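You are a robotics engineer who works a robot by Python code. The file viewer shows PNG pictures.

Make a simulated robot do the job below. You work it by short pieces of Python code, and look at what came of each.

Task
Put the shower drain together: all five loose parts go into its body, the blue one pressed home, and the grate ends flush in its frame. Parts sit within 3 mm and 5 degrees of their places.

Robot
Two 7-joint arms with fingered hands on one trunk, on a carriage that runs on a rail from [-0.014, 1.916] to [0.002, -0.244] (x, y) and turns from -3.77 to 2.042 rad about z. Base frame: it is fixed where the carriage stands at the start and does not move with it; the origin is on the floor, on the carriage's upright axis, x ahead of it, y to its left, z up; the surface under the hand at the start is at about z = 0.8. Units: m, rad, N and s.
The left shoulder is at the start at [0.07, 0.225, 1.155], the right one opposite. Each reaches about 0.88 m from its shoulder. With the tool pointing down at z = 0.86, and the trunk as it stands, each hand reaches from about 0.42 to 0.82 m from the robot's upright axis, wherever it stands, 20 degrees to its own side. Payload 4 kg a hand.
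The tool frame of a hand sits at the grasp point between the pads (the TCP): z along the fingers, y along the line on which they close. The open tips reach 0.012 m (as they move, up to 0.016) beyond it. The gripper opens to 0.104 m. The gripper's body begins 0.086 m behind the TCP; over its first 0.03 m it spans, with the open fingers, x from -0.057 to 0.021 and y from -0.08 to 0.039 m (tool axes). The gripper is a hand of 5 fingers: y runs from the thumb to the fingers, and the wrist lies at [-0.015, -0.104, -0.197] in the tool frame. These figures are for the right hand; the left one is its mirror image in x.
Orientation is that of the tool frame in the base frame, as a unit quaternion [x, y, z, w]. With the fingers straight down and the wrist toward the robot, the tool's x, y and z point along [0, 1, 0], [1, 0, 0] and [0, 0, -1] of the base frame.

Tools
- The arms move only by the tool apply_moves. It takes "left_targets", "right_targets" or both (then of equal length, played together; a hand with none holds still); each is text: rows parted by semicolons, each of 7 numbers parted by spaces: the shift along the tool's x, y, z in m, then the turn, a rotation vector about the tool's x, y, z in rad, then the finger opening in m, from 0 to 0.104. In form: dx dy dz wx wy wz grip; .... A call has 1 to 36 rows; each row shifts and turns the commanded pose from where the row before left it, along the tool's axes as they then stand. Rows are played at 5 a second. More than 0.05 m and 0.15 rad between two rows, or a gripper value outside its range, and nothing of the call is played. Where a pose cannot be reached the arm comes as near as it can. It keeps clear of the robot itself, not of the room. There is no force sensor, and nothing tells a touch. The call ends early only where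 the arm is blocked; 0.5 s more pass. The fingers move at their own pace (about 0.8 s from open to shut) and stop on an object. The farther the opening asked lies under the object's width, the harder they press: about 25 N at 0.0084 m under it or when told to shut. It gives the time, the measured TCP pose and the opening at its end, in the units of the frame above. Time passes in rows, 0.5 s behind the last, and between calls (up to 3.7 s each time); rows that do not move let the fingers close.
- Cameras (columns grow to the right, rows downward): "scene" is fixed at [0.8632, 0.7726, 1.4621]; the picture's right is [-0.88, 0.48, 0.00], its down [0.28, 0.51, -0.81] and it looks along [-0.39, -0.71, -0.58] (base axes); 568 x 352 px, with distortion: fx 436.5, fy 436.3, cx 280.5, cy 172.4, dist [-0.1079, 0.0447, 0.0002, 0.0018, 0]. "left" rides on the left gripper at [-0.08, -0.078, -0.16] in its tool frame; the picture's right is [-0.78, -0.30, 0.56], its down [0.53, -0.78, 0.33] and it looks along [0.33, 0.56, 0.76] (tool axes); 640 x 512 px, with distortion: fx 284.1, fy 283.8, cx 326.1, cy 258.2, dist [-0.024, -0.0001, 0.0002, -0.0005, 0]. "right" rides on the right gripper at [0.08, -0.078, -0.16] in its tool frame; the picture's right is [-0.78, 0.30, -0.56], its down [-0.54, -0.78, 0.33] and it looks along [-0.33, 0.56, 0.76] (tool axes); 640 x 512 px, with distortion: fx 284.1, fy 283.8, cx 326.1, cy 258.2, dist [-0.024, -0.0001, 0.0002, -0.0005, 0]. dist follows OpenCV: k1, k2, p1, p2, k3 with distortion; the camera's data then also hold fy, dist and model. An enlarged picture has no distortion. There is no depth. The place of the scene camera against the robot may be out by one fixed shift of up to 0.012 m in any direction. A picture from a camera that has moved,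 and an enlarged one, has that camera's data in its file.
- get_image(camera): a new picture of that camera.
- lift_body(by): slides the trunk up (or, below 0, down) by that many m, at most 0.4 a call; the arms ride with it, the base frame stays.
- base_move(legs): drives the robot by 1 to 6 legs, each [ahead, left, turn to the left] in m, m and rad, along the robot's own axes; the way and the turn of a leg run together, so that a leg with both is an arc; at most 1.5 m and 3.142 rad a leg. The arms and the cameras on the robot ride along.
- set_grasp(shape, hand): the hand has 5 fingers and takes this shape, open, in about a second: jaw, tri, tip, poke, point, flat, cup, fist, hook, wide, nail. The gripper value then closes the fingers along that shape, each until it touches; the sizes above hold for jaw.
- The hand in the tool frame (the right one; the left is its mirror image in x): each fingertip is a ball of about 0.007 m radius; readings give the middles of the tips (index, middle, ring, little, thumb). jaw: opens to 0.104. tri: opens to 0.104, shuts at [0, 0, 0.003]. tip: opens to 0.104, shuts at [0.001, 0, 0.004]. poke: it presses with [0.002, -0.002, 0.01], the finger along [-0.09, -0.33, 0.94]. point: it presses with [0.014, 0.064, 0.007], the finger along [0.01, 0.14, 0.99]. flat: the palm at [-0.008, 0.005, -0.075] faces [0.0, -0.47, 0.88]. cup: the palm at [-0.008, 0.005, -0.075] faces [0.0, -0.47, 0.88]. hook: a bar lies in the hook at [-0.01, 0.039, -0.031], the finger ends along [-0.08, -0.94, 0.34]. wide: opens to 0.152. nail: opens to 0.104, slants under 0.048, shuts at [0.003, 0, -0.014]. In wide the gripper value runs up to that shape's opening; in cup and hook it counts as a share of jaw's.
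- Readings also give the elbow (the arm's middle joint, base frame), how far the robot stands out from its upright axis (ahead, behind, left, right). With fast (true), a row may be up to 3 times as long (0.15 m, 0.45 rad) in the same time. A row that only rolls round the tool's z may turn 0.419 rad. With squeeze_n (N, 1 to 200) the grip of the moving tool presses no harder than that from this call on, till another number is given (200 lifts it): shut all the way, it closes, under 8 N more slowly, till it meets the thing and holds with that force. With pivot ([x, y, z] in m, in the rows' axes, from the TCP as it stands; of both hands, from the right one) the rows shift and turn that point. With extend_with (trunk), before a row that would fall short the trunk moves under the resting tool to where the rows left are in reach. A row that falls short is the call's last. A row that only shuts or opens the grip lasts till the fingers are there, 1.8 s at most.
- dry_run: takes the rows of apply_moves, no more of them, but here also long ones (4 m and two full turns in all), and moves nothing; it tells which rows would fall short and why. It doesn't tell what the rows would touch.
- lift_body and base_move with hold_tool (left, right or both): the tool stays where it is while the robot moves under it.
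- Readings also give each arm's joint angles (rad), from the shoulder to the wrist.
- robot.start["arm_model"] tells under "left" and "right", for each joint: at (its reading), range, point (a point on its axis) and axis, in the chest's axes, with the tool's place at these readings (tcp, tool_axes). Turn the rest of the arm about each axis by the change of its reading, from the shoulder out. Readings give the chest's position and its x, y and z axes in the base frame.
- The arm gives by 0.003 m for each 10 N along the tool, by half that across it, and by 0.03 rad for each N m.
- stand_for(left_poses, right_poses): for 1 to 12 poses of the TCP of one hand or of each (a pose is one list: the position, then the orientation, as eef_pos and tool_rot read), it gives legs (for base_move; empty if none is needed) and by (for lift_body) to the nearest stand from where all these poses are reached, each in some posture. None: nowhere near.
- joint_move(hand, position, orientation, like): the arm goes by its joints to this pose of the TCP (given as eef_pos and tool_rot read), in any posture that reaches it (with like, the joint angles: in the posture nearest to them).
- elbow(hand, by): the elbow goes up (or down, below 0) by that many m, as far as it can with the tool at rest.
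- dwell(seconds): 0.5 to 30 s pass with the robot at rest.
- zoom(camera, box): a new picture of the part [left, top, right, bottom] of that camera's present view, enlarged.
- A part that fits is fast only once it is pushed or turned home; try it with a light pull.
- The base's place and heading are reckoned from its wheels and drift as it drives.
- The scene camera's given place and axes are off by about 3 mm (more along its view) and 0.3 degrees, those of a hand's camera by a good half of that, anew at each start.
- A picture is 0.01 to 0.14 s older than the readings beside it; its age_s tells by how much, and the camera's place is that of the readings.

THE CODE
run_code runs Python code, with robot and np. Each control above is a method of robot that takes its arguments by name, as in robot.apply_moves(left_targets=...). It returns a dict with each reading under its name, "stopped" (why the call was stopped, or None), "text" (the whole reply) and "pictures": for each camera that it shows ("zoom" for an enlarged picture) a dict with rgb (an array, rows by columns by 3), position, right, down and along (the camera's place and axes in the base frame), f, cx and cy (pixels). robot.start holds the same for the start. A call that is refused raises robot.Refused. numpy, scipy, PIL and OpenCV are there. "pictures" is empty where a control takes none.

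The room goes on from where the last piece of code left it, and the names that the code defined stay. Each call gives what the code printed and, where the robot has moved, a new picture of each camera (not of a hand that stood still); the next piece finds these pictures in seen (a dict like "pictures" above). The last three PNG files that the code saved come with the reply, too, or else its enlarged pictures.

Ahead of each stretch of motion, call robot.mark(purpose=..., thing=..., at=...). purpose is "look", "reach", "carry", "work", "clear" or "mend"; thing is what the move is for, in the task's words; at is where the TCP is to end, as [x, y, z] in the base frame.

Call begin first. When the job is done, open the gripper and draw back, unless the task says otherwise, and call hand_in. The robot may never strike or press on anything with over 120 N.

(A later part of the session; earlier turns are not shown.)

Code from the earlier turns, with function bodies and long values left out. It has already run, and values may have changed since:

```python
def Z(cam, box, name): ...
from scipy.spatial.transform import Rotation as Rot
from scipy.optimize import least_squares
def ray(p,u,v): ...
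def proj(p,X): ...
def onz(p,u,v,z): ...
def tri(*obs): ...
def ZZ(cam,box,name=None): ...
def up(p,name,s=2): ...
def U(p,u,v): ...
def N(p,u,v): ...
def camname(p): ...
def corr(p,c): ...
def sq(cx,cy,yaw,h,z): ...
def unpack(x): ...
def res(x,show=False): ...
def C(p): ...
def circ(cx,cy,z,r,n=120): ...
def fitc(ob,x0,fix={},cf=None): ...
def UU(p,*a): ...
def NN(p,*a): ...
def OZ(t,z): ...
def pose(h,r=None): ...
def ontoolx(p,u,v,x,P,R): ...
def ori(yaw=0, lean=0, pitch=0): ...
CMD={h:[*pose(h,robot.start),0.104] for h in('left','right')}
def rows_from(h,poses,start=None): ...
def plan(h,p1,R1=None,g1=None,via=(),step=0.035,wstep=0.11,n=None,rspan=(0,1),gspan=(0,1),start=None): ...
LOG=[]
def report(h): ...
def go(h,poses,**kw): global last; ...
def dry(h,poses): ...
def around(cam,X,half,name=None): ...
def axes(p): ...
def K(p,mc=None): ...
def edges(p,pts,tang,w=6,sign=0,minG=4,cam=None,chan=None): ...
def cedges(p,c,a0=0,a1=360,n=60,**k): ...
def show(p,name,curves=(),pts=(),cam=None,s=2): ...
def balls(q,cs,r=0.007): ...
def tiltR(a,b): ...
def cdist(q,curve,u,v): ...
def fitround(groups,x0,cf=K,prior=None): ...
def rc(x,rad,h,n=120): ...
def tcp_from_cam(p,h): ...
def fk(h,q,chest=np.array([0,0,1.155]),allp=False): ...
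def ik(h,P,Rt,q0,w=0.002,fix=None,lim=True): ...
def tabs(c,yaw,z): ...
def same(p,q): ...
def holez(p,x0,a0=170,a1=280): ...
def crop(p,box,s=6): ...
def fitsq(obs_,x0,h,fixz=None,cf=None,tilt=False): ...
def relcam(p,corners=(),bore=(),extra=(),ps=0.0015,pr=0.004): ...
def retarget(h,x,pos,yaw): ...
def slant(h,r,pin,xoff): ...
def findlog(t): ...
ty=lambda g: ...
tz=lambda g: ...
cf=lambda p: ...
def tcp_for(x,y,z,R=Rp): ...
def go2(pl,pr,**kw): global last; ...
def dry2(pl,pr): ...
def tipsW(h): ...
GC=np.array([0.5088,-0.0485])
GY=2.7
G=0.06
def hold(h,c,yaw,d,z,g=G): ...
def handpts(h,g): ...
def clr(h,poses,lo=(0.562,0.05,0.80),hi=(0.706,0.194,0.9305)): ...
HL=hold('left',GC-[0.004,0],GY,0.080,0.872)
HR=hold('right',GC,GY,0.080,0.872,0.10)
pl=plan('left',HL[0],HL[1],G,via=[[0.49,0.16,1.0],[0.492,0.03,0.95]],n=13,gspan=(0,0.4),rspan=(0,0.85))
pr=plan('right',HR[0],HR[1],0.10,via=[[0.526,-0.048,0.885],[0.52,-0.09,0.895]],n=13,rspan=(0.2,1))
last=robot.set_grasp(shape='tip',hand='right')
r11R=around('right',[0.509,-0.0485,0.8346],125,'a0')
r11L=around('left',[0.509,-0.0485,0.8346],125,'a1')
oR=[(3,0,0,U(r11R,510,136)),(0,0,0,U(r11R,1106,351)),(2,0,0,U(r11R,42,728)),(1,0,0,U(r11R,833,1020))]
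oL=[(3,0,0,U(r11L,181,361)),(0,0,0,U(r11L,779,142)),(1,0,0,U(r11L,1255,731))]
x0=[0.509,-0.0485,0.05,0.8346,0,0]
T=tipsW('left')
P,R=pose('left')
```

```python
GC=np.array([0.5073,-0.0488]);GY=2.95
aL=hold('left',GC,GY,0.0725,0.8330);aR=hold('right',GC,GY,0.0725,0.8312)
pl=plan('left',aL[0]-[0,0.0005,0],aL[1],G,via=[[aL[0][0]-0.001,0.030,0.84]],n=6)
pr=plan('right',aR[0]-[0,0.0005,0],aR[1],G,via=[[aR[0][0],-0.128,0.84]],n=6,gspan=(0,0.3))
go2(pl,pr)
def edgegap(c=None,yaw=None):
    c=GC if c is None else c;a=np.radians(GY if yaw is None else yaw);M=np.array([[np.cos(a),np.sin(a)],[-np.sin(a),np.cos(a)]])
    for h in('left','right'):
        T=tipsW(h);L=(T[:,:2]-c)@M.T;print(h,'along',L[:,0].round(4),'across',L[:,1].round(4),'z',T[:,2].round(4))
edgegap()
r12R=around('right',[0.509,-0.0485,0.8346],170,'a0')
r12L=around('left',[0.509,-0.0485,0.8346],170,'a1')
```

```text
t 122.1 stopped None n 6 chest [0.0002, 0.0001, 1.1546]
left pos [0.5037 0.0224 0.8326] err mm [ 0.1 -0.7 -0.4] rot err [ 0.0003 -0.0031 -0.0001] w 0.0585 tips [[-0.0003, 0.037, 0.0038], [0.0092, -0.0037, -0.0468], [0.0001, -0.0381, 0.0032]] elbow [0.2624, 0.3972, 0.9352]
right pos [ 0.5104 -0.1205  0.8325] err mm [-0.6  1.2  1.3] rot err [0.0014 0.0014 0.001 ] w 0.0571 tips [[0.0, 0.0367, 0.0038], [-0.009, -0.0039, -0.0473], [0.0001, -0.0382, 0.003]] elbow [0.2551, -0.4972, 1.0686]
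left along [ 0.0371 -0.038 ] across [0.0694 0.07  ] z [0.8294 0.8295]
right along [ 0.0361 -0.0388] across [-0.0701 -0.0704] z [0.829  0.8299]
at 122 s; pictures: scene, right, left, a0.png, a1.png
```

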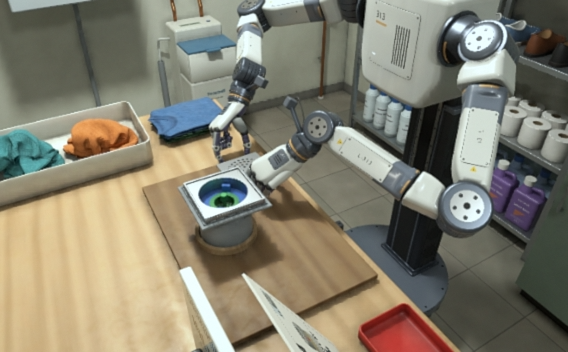

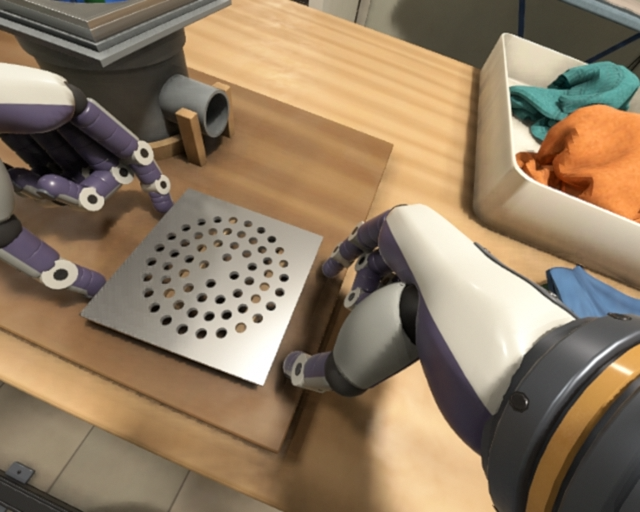

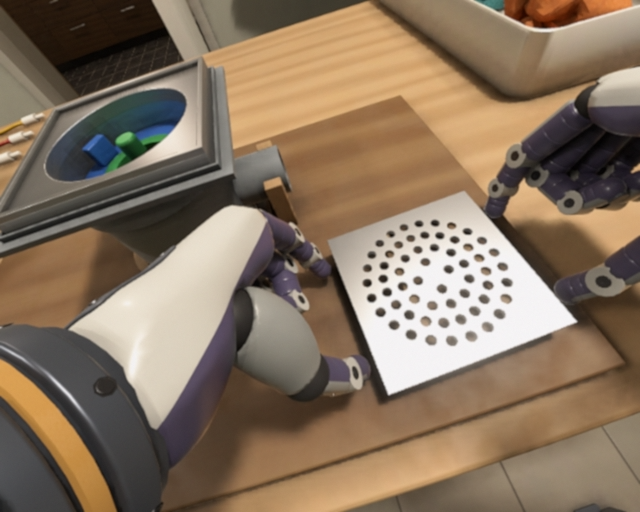

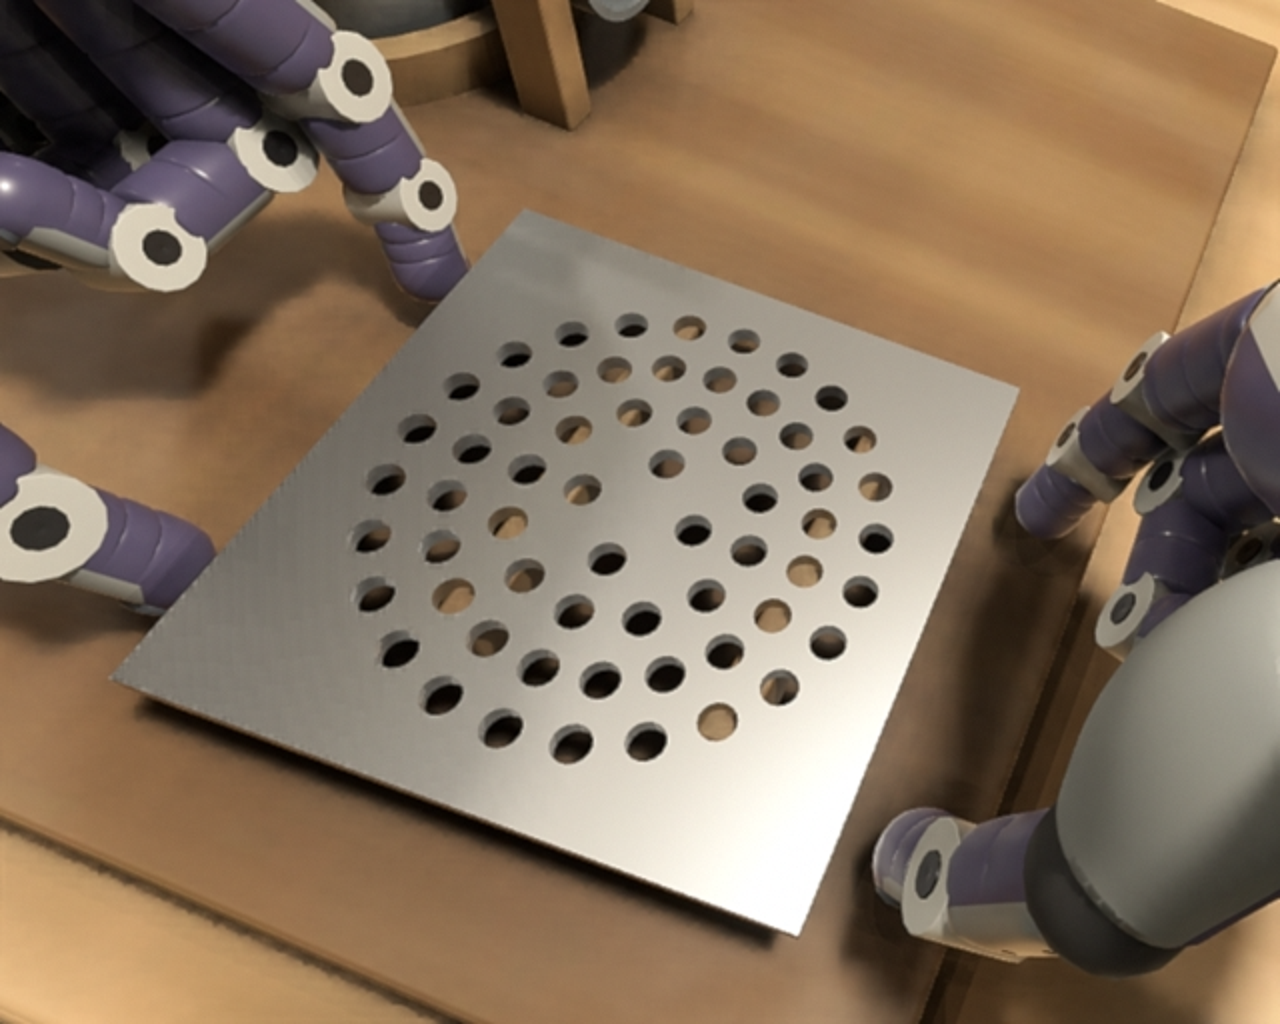

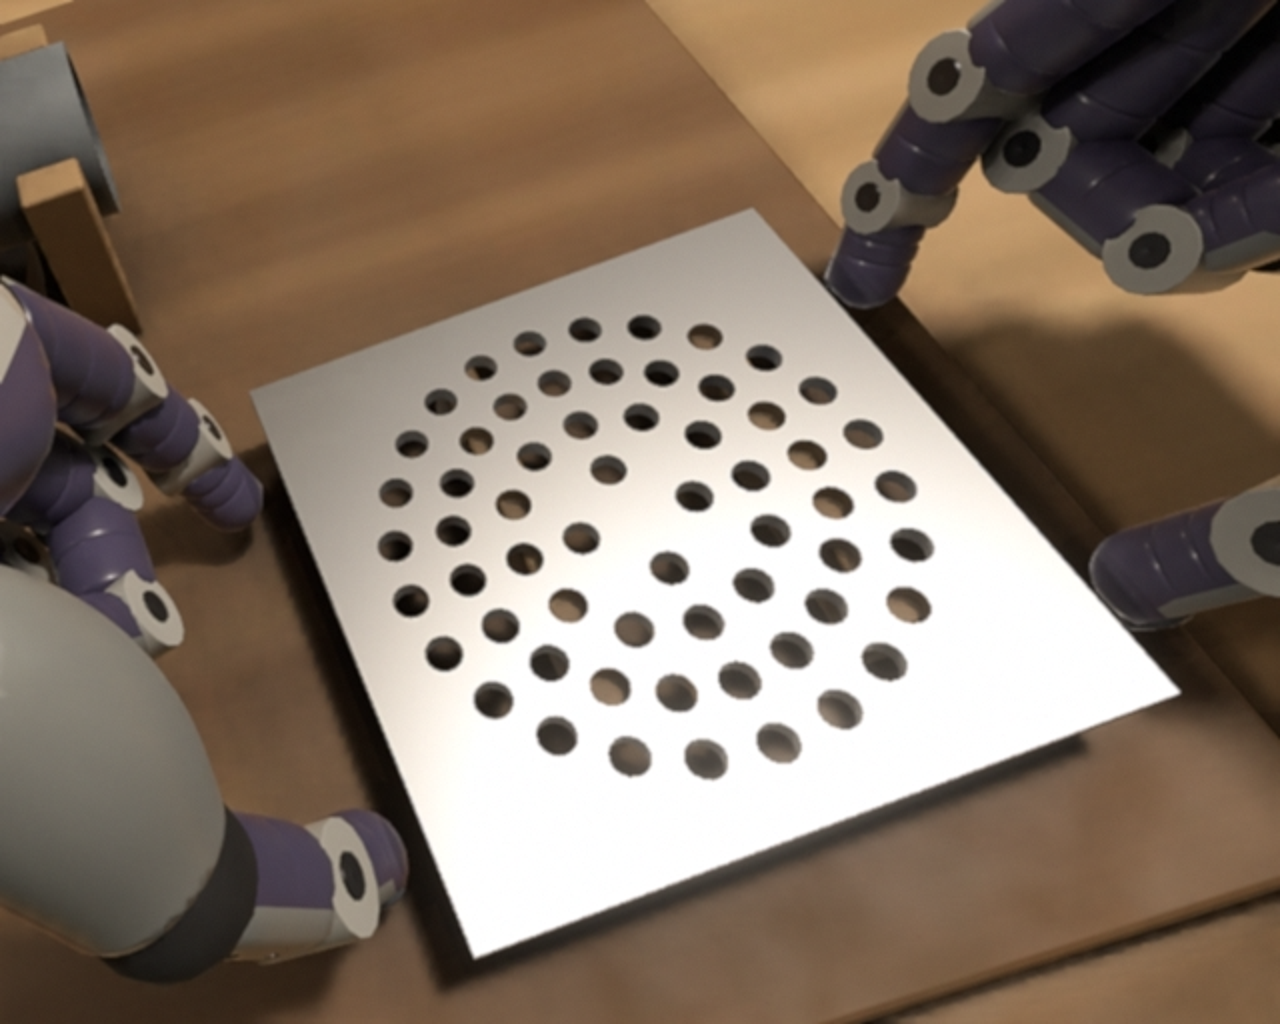

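```python
a=np.radians(GY);ey=np.array([-np.sin(a),np.cos(a),0])
pl=plan('left',CMD['left'][0]-0.0098*ey,n=4);pr=plan('right',CMD['right'][0]+0.0102*ey,n=4)
go2(pl,pr);edgegap()
r13R=around('right',[0.509,-0.0485,0.8346],170,'a0')
r13L=around('left',[0.509,-0.0485,0.8346],170,'a1')
```

```text
t 123.4 stopped None n 4 chest [0.0004, 0.0002, 1.1545]
left pos [0.5065 0.0144 0.8321] err mm [ 2.4  1.1 -0.9] rot err [ 0.0014 -0.0041  0.0016] w 0.0588 tips [[-0.0003, 0.037, 0.0038], [0.0092, -0.0037, -0.0468], [0.0014, -0.0379, 0.0032]] elbow [0.2676, 0.3873, 0.9319]
right pos [ 0.5125 -0.1123  0.8312] err mm [ 2.  -0.8  0. ] rot err [-0.0027  0.0006 -0.0021] w 0.0572 tips [[0.0, 0.0367, 0.0038], [-0.009, -0.0039, -0.0473], [-0.0008, -0.0381, 0.0033]] elbow [0.2627, -0.489, 1.0677]
left along [ 0.0395 -0.0354] across [0.0613 0.063 ] z [0.8289 0.8284]
right along [ 0.0386 -0.0362] across [-0.0622 -0.0629] z [0.8277 0.8279]
at 123 s; pictures: scene, right, left, a0.png, a1.png
```

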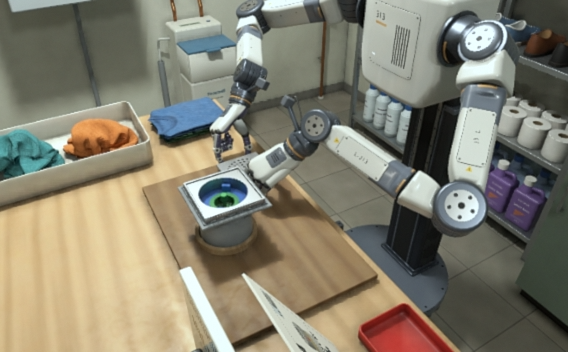

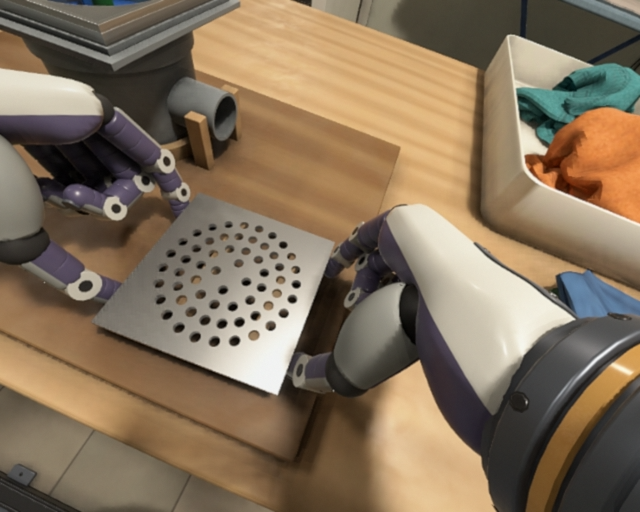

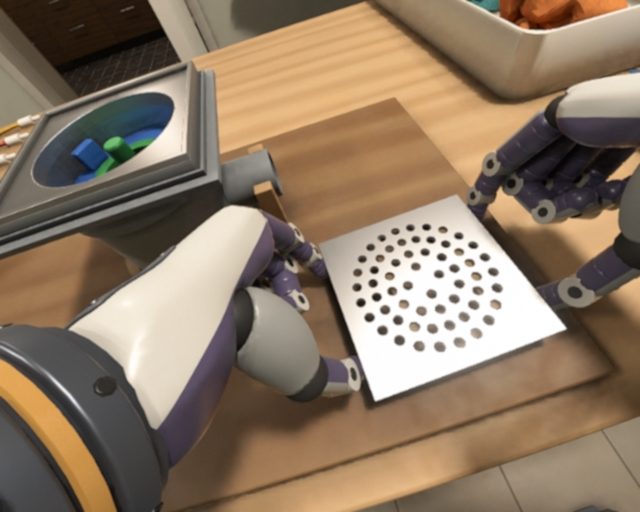

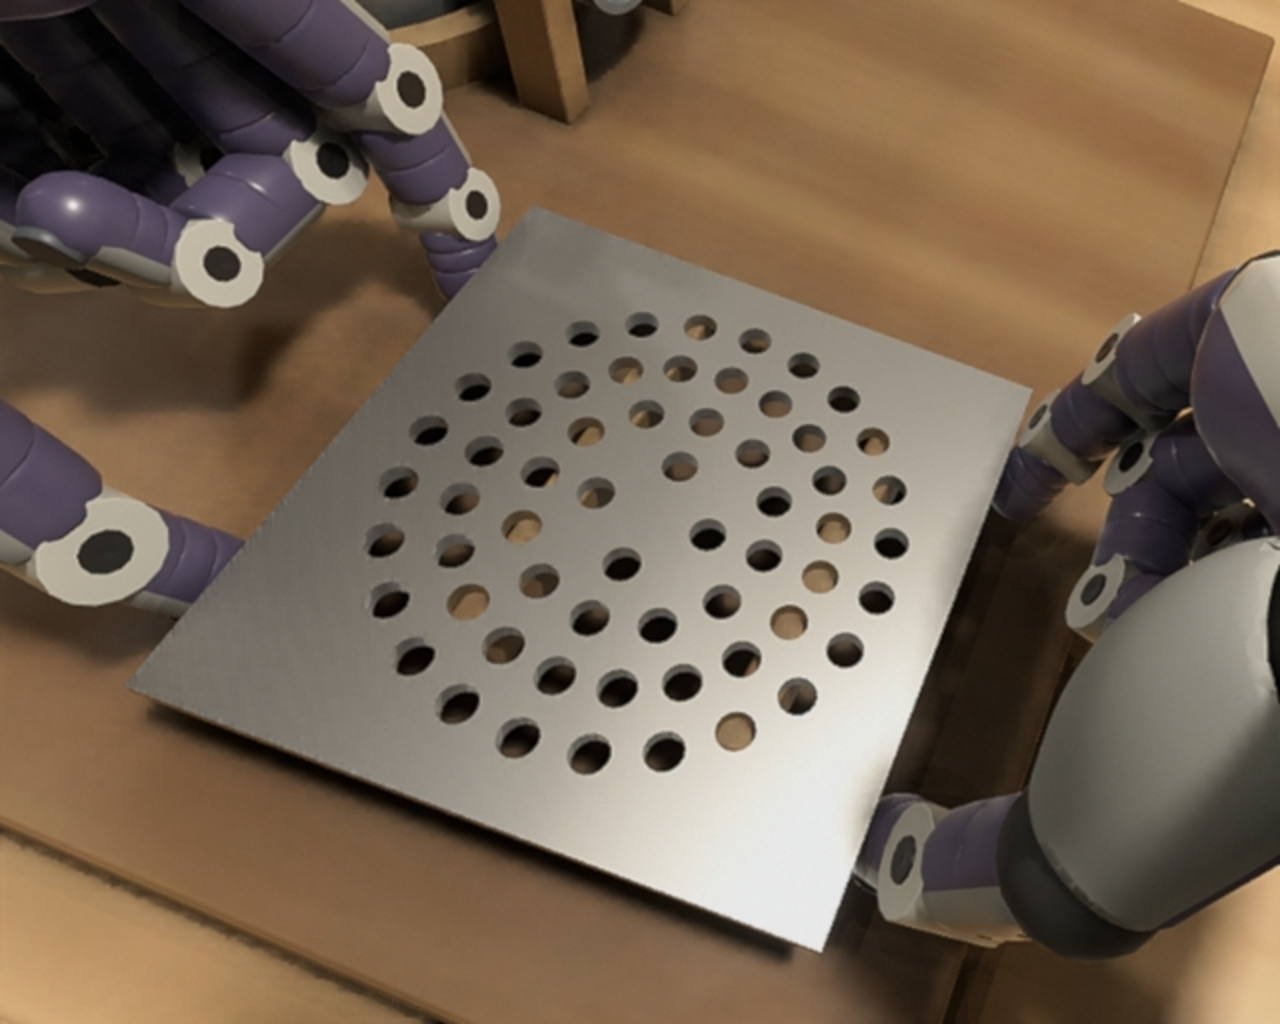

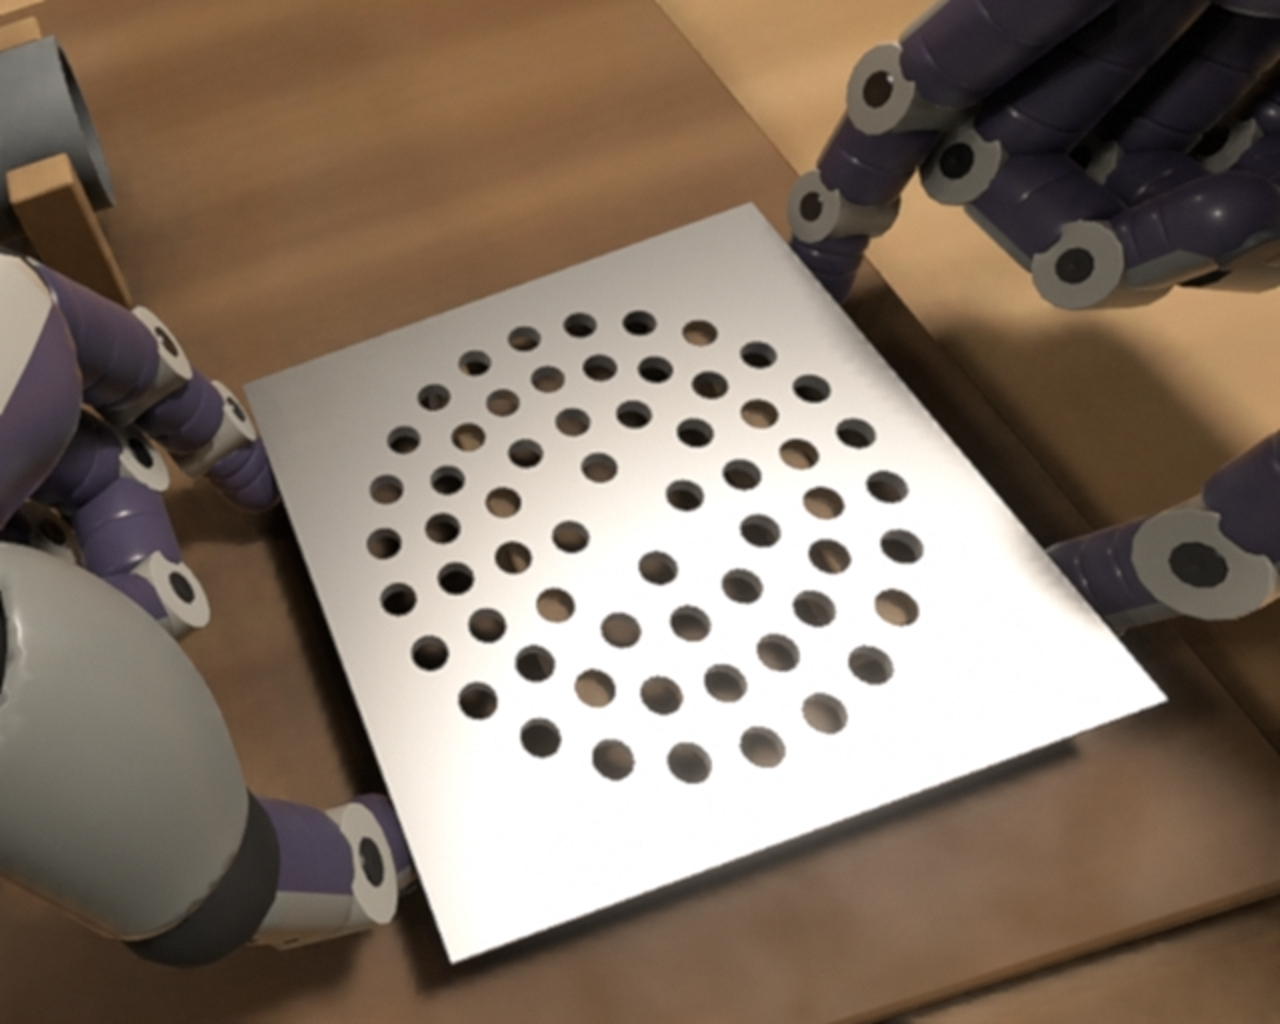

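```python
oR=[(3,0,0,U(r13R,531,207)),(0,0,0,U(r13R,1033,390)),(2,0,0,U(r13R,129,686)),(1,0,0,U(r13R,822,952))]
oL=[(3,0,0,U(r13L,244,386)),(0,0,0,U(r13L,751,203)),(1,0,0,U(r13L,1167,700)),(2,0,0,U(r13L,452,964))]
xg13=fitsq(oR+oL,x0,0.0572,None,cf,tilt=True)
robot.mark(purpose='carry',thing='grate',at=hold('left',[0.6338,0.1219],0.36,0.062,0.942)[0].round(4).tolist())
dz=np.array([-0.002,0,0.025])
pl=plan('left',CMD['left'][0]+dz,n=6);pr=plan('right',CMD['right'][0]+dz,n=6)
go2(pl,pr);edgegap(xg13[:2]-[0.002,0],np.degrees(xg13[2]))
r14R=around('right',[0.507,-0.0485,0.86],170,'a0')
r14L=around('left',[0.507,-0.0485,0.86],170,'a1')
r14S=around('scene',[0.52,-0.03,0.86],60,'a2')
```

```text
sq [ 0.5085 -0.0483  0.0471  0.8327  0.0004 -0.0156] yaw deg 2.7 tilt [ 0.02 -0.89] rms 2.38
t 125.2 stopped None n 6 chest [0.0004, 0.0001, 1.1546]
left pos [0.503  0.0136 0.8576] err mm [ 0.9  0.3 -0.4] rot err [ 0.0001 -0.0056  0.0019] w 0.0599 tips [[-0.0003, 0.037, 0.0038], [0.0092, -0.0037, -0.0468], [0.0006, -0.0379, 0.003]] elbow [0.2712, 0.3888, 0.9353]
right pos [ 0.5097 -0.1101  0.8573] err mm [1.2 1.4 1.1] rot err [ 0.0001  0.0006 -0.0021] w 0.0589 tips [[0.0, 0.0367, 0.0038], [-0.009, -0.0039, -0.0473], [-0.0001, -0.0382, 0.0029]] elbow [0.2637, -0.493, 1.0754]
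left along [ 0.0365 -0.0384] across [0.0604 0.0611] z [0.8545 0.8544]
right along [ 0.037  -0.0379] across [-0.0602 -0.0608] z [0.8538 0.8547]
at 125 s; pictures: scene, right, left, a0.png, a1.png, a2.png
```

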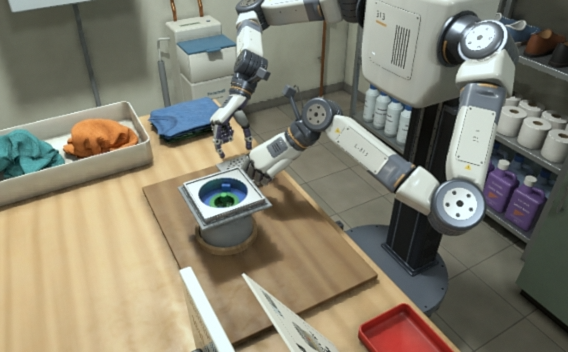

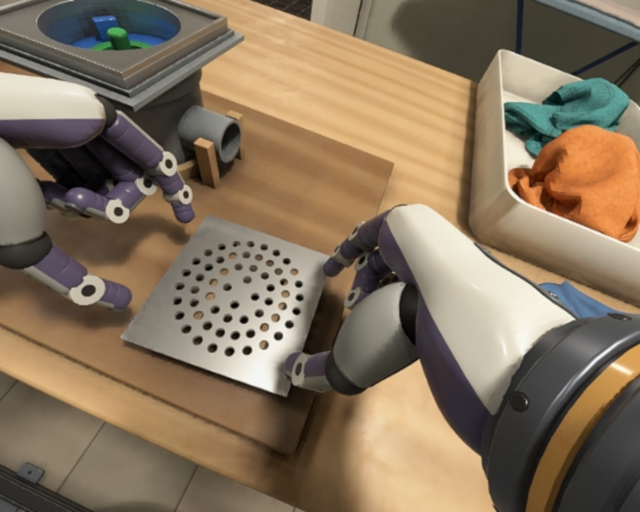

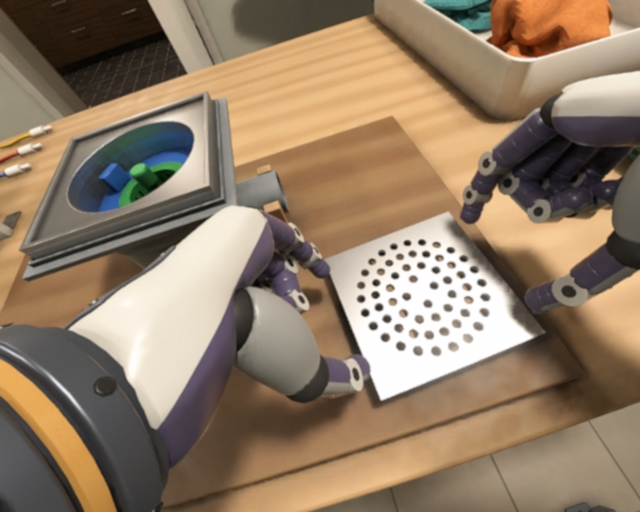

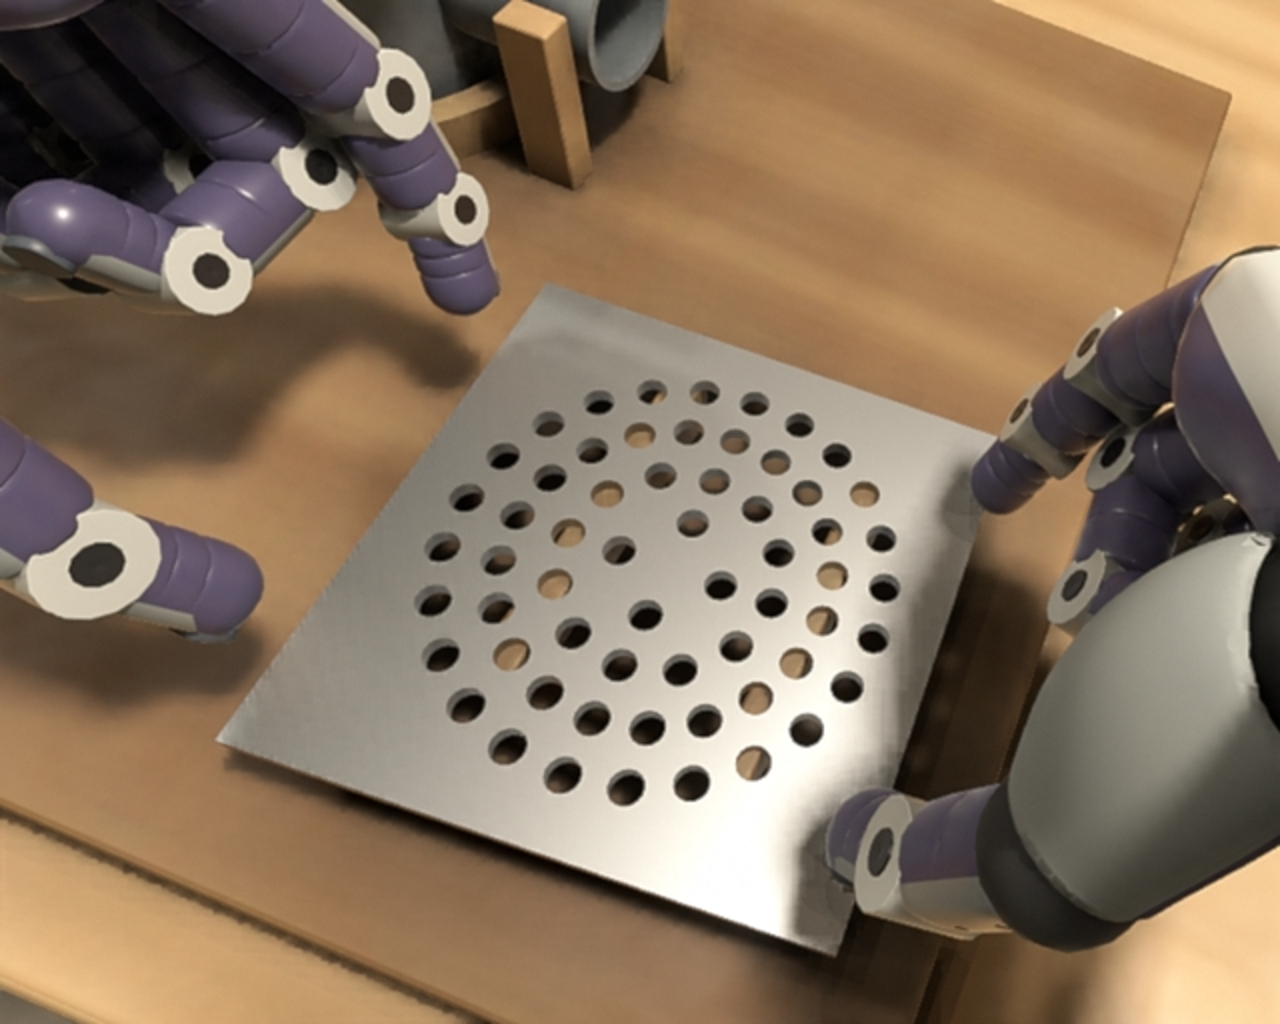

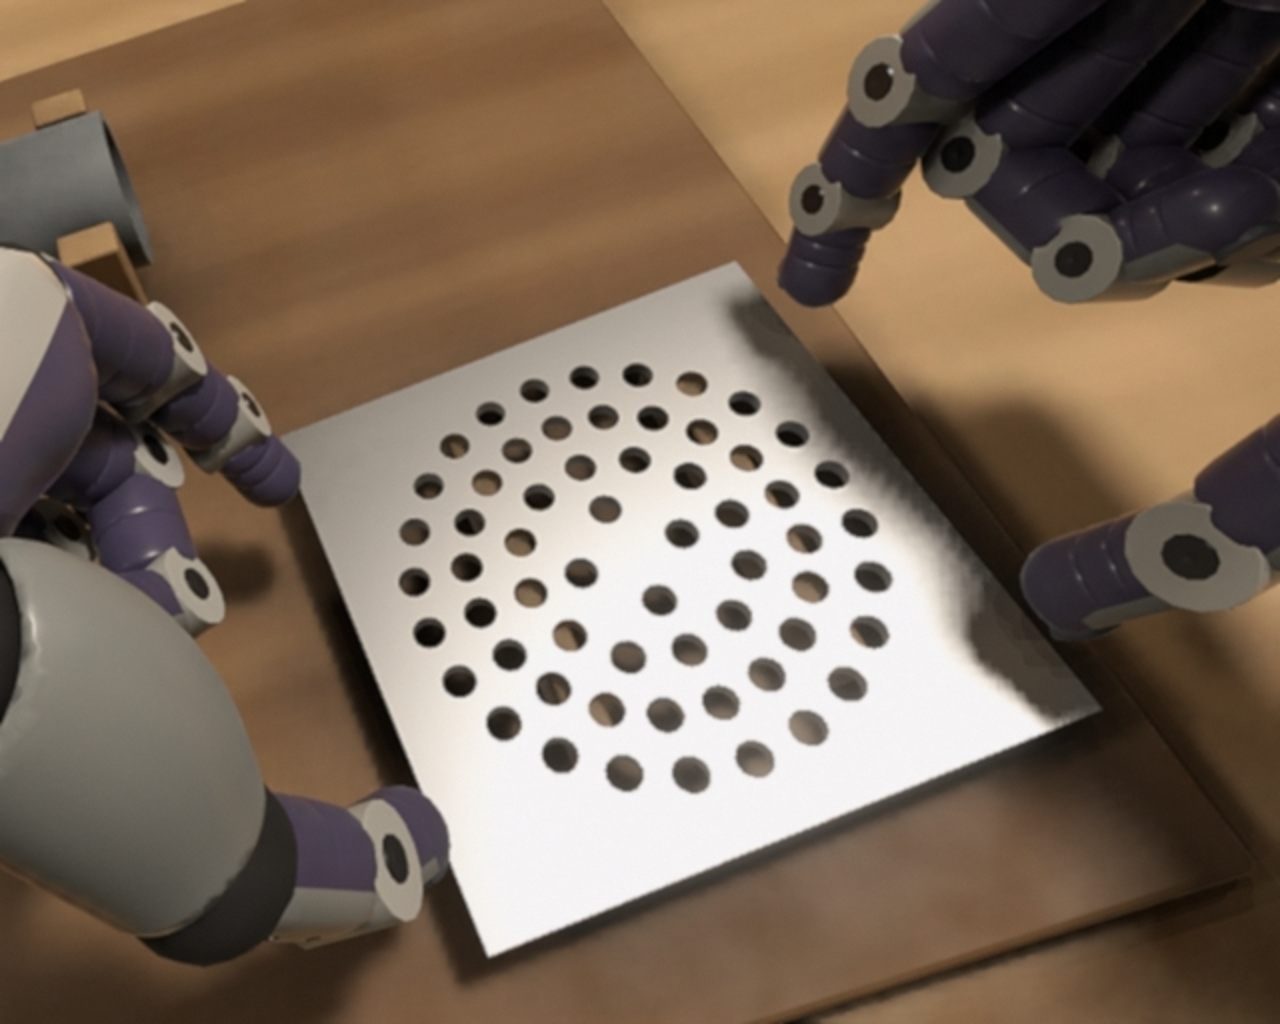

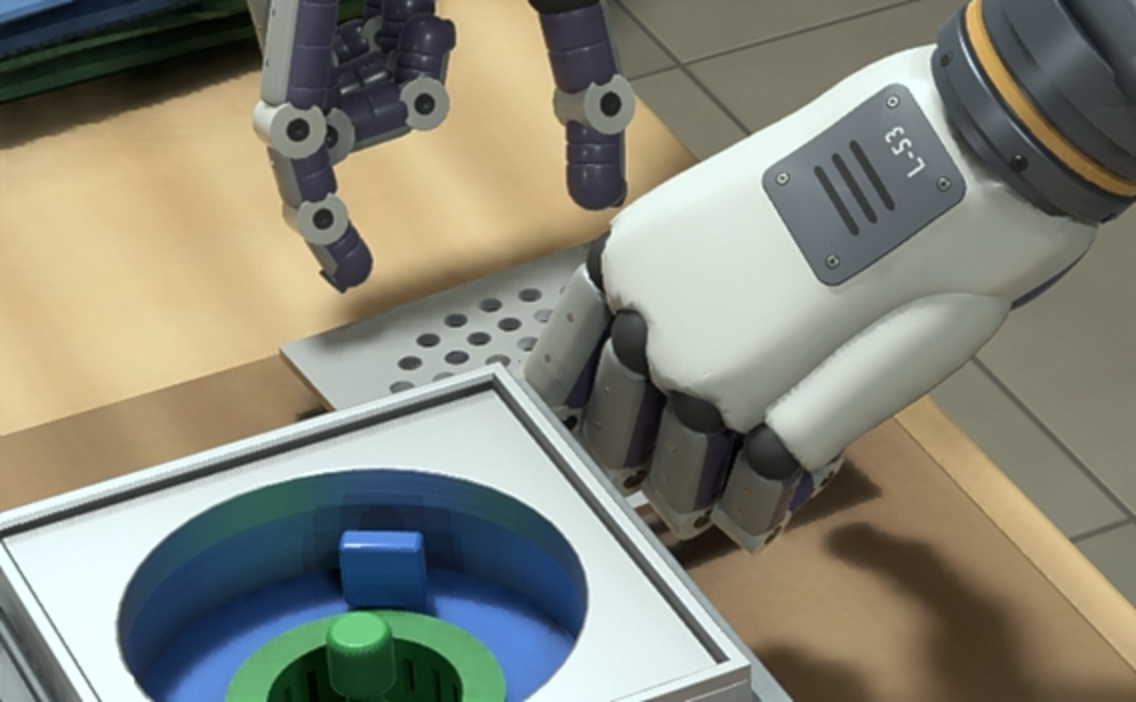

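```python
O={'12':([(3,0,0,U(r12R,525,209)),(0,0,0,U(r12R,1020,388)),(2,0,0,U(r12R,111,678)),(1,0,0,U(r12R,798,936))],[(3,0,0,U(r12L,251,391)),(0,0,0,U(r12L,753,208)),(1,0,0,U(r12L,1181,692)),(2,0,0,U(r12L,475,959))]),
'13':(oR,oL),
'14':([(3,0,0,U(r14R,548,282)),(2,0,0,U(r14R,217,740)),(1,0,0,U(r14R,836,955))],[(0,0,0,U(r14L,735,261)),(1,0,0,U(r14L,1102,709)),(2,0,0,U(r14L,489,958))])}
for k,(a_,b_) in O.items():
    print('---',k)
    fitsq(a_,x0,0.0572,None,cf,tilt=len(a_)>3);fitsq(b_,x0,0.0572,None,cf,tilt=len(a_)>3)
    fitsq(a_,x0,0.0572,0.835,cf);fitsq(b_,x0,0.0572,0.835,cf)
for r in LOG[-3:]:
    for h in('left','right'):
        q=np.array(r[h+'_joint angles']);p,Rr=fk(h,q,np.array(r['chest position']))
        print(r['time_s'],h,q,'fk-read mm',((p-np.array(r[h+'_eef_pos']))*1000).round(1),Rot.from_matrix(Rr@Rot.from_quat(r[h+'_tool_rot']).as_matrix().T).as_rotvec().round(4))
print(LOG[-1]['text'])
```

```text
--- 12
sq [ 0.5074 -0.0475  0.0502  0.8354 -0.0023 -0.0045] yaw deg 2.87 tilt [-0.13 -0.26] rms 0.18
sq [ 0.5076 -0.0486  0.0495  0.8351  0.0013 -0.0004] yaw deg 2.84 tilt [ 0.07 -0.02] rms 0.38
sq [ 0.5075 -0.0474  0.051   0.8346  0.      0.    ] yaw deg 2.92 tilt [0. 0.] rms 0.46
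sq [ 0.5076 -0.0486  0.0493  0.8346  0.      0.    ] yaw deg 2.82 tilt [0. 0.] rms 0.4
--- 13
sq [ 0.5081 -0.0499  0.0479  0.8343  0.0022 -0.0074] yaw deg 2.74 tilt [ 0.12 -0.43] rms 0.61
sq [ 0.5081 -0.0468  0.046   0.8345 -0.0003 -0.0007] yaw deg 2.64 tilt [-0.02 -0.04] rms 0.24
sq [ 0.508  -0.0501  0.0483  0.8346  0.      0.    ] yaw deg 2.77 tilt [0. 0.] rms 0.85
sq [ 0.508  -0.0467  0.046   0.8346  0.      0.    ] yaw deg 2.64 tilt [0. 0.] rms 0.46
--- 14
sq [ 0.5079 -0.0511  0.0734  0.8349  0.      0.    ] yaw deg 4.21 tilt [0. 0.] rms 0.2
sq [ 0.5089 -0.0513  0.0737  0.8366  0.      0.    ] yaw deg 4.22 tilt [0. 0.] rms 0.12
sq [ 0.5079 -0.0511  0.0734  0.8346  0.      0.    ] yaw deg 4.21 tilt [0. 0.] rms 0.21
sq [ 0.5092 -0.0519  0.0736  0.8346  0.      0.    ] yaw deg 4.22 tilt [0. 0.] rms 1.03
122.1 left [ 0.681  0.581 -1.04   2.058  0.4   -1.255  1.398] fk-read mm [ 1.4  0.4 -0.4] [-0.0001  0.0006  0.0013]
122.1 right [ 1.145  0.981 -1.557  2.068  0.654 -0.787  1.485] fk-read mm [-0.   0.1 -0.2] [-0.003  -0.0016 -0.0012]
123.4 left [ 0.686  0.553 -1.045  2.044  0.387 -1.267  1.4  ] fk-read mm [ 0.6 -0.2  0.3] [-0.0007 -0.0004 -0.0003]
123.4 right [ 1.14   0.953 -1.55   2.061  0.641 -0.806  1.501] fk-read mm [0.1 1.3 0.8] [ 0.002  -0.0018  0.0002]
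125.2 left [ 0.717  0.55  -1.021  2.087  0.426 -1.332  1.4  ] fk-read mm [ 0.6  0.5 -1. ] [ 0.0008  0.0025 -0.0007]
125.2 right [ 1.182  0.969 -1.527  2.105  0.703 -0.853  1.484] fk-read mm [-0.1 -0.2  0.1] [-0.0013 -0.0005  0.0003]
time_s: 125.2
left_eef_pos: [0.503, 0.0136, 0.8576]
left_tool_rot: [0.672, 0.708, -0.147, 0.159]
left_gripper_width: 0.0599
left_shape: tip
left_fingertips: [[-0.0003, 0.037, 0.0038], [0.0092, -0.0037, -0.0468], [0.0248, -0.007, -0.0552], [0.0371, -0.0079, -0.0621], [0.0006, -0.0379, 0.003]]
left_joint angles: [0.717, 0.55, -1.021, 2.087, 0.426, -1.332, 1.4]
left_elbow: [0.2712, 0.3888, 0.9353]
right_eef_pos: [0.5097, -0.1101, 0.8573]
right_tool_rot: [0.673, 0.707, 0.149, -0.157]
right_gripper_width: 0.0589
right_shape: tip
right_fingertips: [[0.0, 0.0367, 0.0038], [-0.009, -0.0039, -0.0473], [-0.0251, -0.0066, -0.0551], [-0.0358, -0.008, -0.062], [-0.0001, -0.0382, 0.0029]]
right_joint angles: [1.182, 0.969, -1.527, 2.105, 0.703, -0.853, 1.484]
right_elbow: [0.2637, -0.493, 1.0754]
left joints allow a turn about the tool's z of: [1.047, -1.745]
right joints allow a turn about the tool's z of: [1.92, -0.524]
trunk travel left (down, up): [-0.65, 0.29]
robot x, y, heading: [-0.0036, 0.0006, -0.001]
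stands out: [0.566, 0.228, 2.137, 0.559]
chest position: [0.0004, 0.0001, 1.1546]
chest axes: [[1.0, 0.0, -0.0001], [0.0, 1.0, 0.0], [0.0001, 0.0, 1.0]]
at 125 s; pictures: none, as the robot has not moved
```

```python
def dirc(p,u,v):
    _,u,v=U(p,u,v);return np.array([(u-p['cx'])/p['f'],(v-p['cy'])/p['f'],1])
def toolof(p,r,h):
    return np.array(r[h+'_eef_pos']),Rot.from_quat(r[h+'_tool_rot']).as_matrix()
feats={'R':{'Lidx DIP':[(431,195),(477,205),(465,209)],'Lidx PIP':[(357,77),(411,89),(399,95)],'Lthumb IP':[(40,528),(106,551),(98,565)],'Lmid DIP':[(160,247),(222,264),(211,271)]},
       'L':{'Ridx DIP':[(868,197),(811,207),(812,200)],'Ridx PIP':[(943,76),(877,89),(878,81)],'Rthumb IP':[(1274,540),(1198,564),(1189,557)],'Rmid DIP':[(1150,250),(1074,265),(1073,260)]}}
for c,pp in(('R',[r12R,r13R,r14R]),('L',[r12L,r13L,r14L])):
    for k,vs in feats[c].items():
        d=[dirc(p,*v) for p,v in zip(pp,vs)]
        A_=axes(pp[2])
        # 13 against 14 (same commanded relation) and 12 against 14 (20 mm farther apart)
        print(c,k,'13-14',((d[1]-d[2])[:2]*1000).round(1),'12-14',((d[0]-d[2])[:2]*1000).round(1))
```

```text
R Lidx DIP 13-14 [-6.8 -7.7] 12-14 [-80.4 -36.1]
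R Lidx PIP 13-14 [-6.9 -9.8] 12-14 [-88.3 -40.2]
R Lthumb IP 13-14 [-11. -17.] 12-14 [-104.3  -57.6]
R Lmid DIP 13-14 [ -8.  -10.6] 12-14 [-97.3 -45.6]
L Ridx DIP 13-14 [14.  3.] 12-14 [ 94.9 -25.3]
L Ridx PIP 13-14 [14.   3.9] 12-14 [103.8 -27.4]
L Rthumb IP 13-14 [23.8  3.2] 12-14 [123.6 -38.2]
L Rmid DIP 13-14 [16.1  1.1] 12-14 [115.7 -32. ]
at 125 s; pictures: none, as the robot has not moved
```

```python
def tr2(a_,b_):
    rows=[];A_=np.zeros((3,3));b=np.zeros(3)
    def f(X): return np.concatenate([proj(cf(p),X)[0]-[u,v] for p,u,v in(a_,b_)])
    s=least_squares(f,[0.5,-0.05,0.86],x_scale=1e-3);return s.x,np.abs(s.fun).max().round(1)
F_={'L idx DIP':((465,209),(250,405)),'L idx PIP':((399,95),(181,337)),'L th IP':((98,565),(395,857)),'L idx tip':((461,280),(270,475)),'L th tip':((220,592),(405,828)),
    'R idx DIP':((1020,410),(812,200)),'R idx PIP':((1089,342),(878,81)),'R th IP':((880,851),(1189,557)),'R idx tip':((1002,483),(814,272)),'R th tip':((868,835),(1066,590))}
for k,(a_,b_) in F_.items():
    X,e=tr2(U(r14R,*a_),U(r14L,*b_));h='left' if k[0]=='L' else 'right';P,R=pose(h)
    T=tipsW(h)[0 if 'idx' in k else 1]
    print(k,X.round(4),e,'rel tip mm',((X-T)*1000).round(1),'tool',(R.T@(X-P)).round(4))
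z1=around('right',tipsW('left')[1]+[0,0.008,0.008],60,'a0')
z2=around('right',tipsW('left')[0]+[0,0.005,0.008],55,'a1')
```

```text
L idx DIP [0.5469 0.0126 0.8713] 2.3 rel tip mm [ 6.8 -1.1 16.8] tool [-0.0087  0.0438 -0.0108]
L idx PIP [0.5474 0.0198 0.896 ] 2.9 rel tip mm [ 7.3  6.1 41.5] tool [-0.0127  0.0449 -0.0362]
L th IP [0.4585 0.0104 0.8773] 3.5 rel tip mm [-6.7 -0.4 22.9] tool [-0.0091 -0.0445 -0.0177]
L idx tip [0.5405 0.0135 0.8554] 1.4 rel tip mm [ 0.4 -0.2  0.9] tool [-0.0009  0.0374  0.0031]
L th tip [0.4667 0.0083 0.8538] 3.9 rel tip mm [ 1.5 -2.6 -0.7] tool [-0.0015 -0.0366  0.0047]
R idx DIP [ 0.5528 -0.1049  0.8717] 1.8 rel tip mm [ 6.5  1.8 17.9] tool [ 0.0089  0.0433 -0.0118]
R idx PIP [ 0.5546 -0.112   0.8963] 2.4 rel tip mm [ 8.4 -5.3 42.4] tool [ 0.0127  0.0448 -0.0371]
R th IP [ 0.4652 -0.1119  0.8781] 2.9 rel tip mm [-6.3 -1.1 23.4] tool [ 0.0091 -0.0445 -0.0186]
R idx tip [ 0.5473 -0.107   0.8541] 3.1 rel tip mm [ 1.1 -0.3  0.2] tool [-0.0002  0.0378  0.0034]
R th tip [ 0.472  -0.1094  0.8536] 2.2 rel tip mm [ 0.5  1.5 -1. ] tool [ 0.0008 -0.0376  0.0044]
at 125 s; pictures: a0.png, a1.png
```

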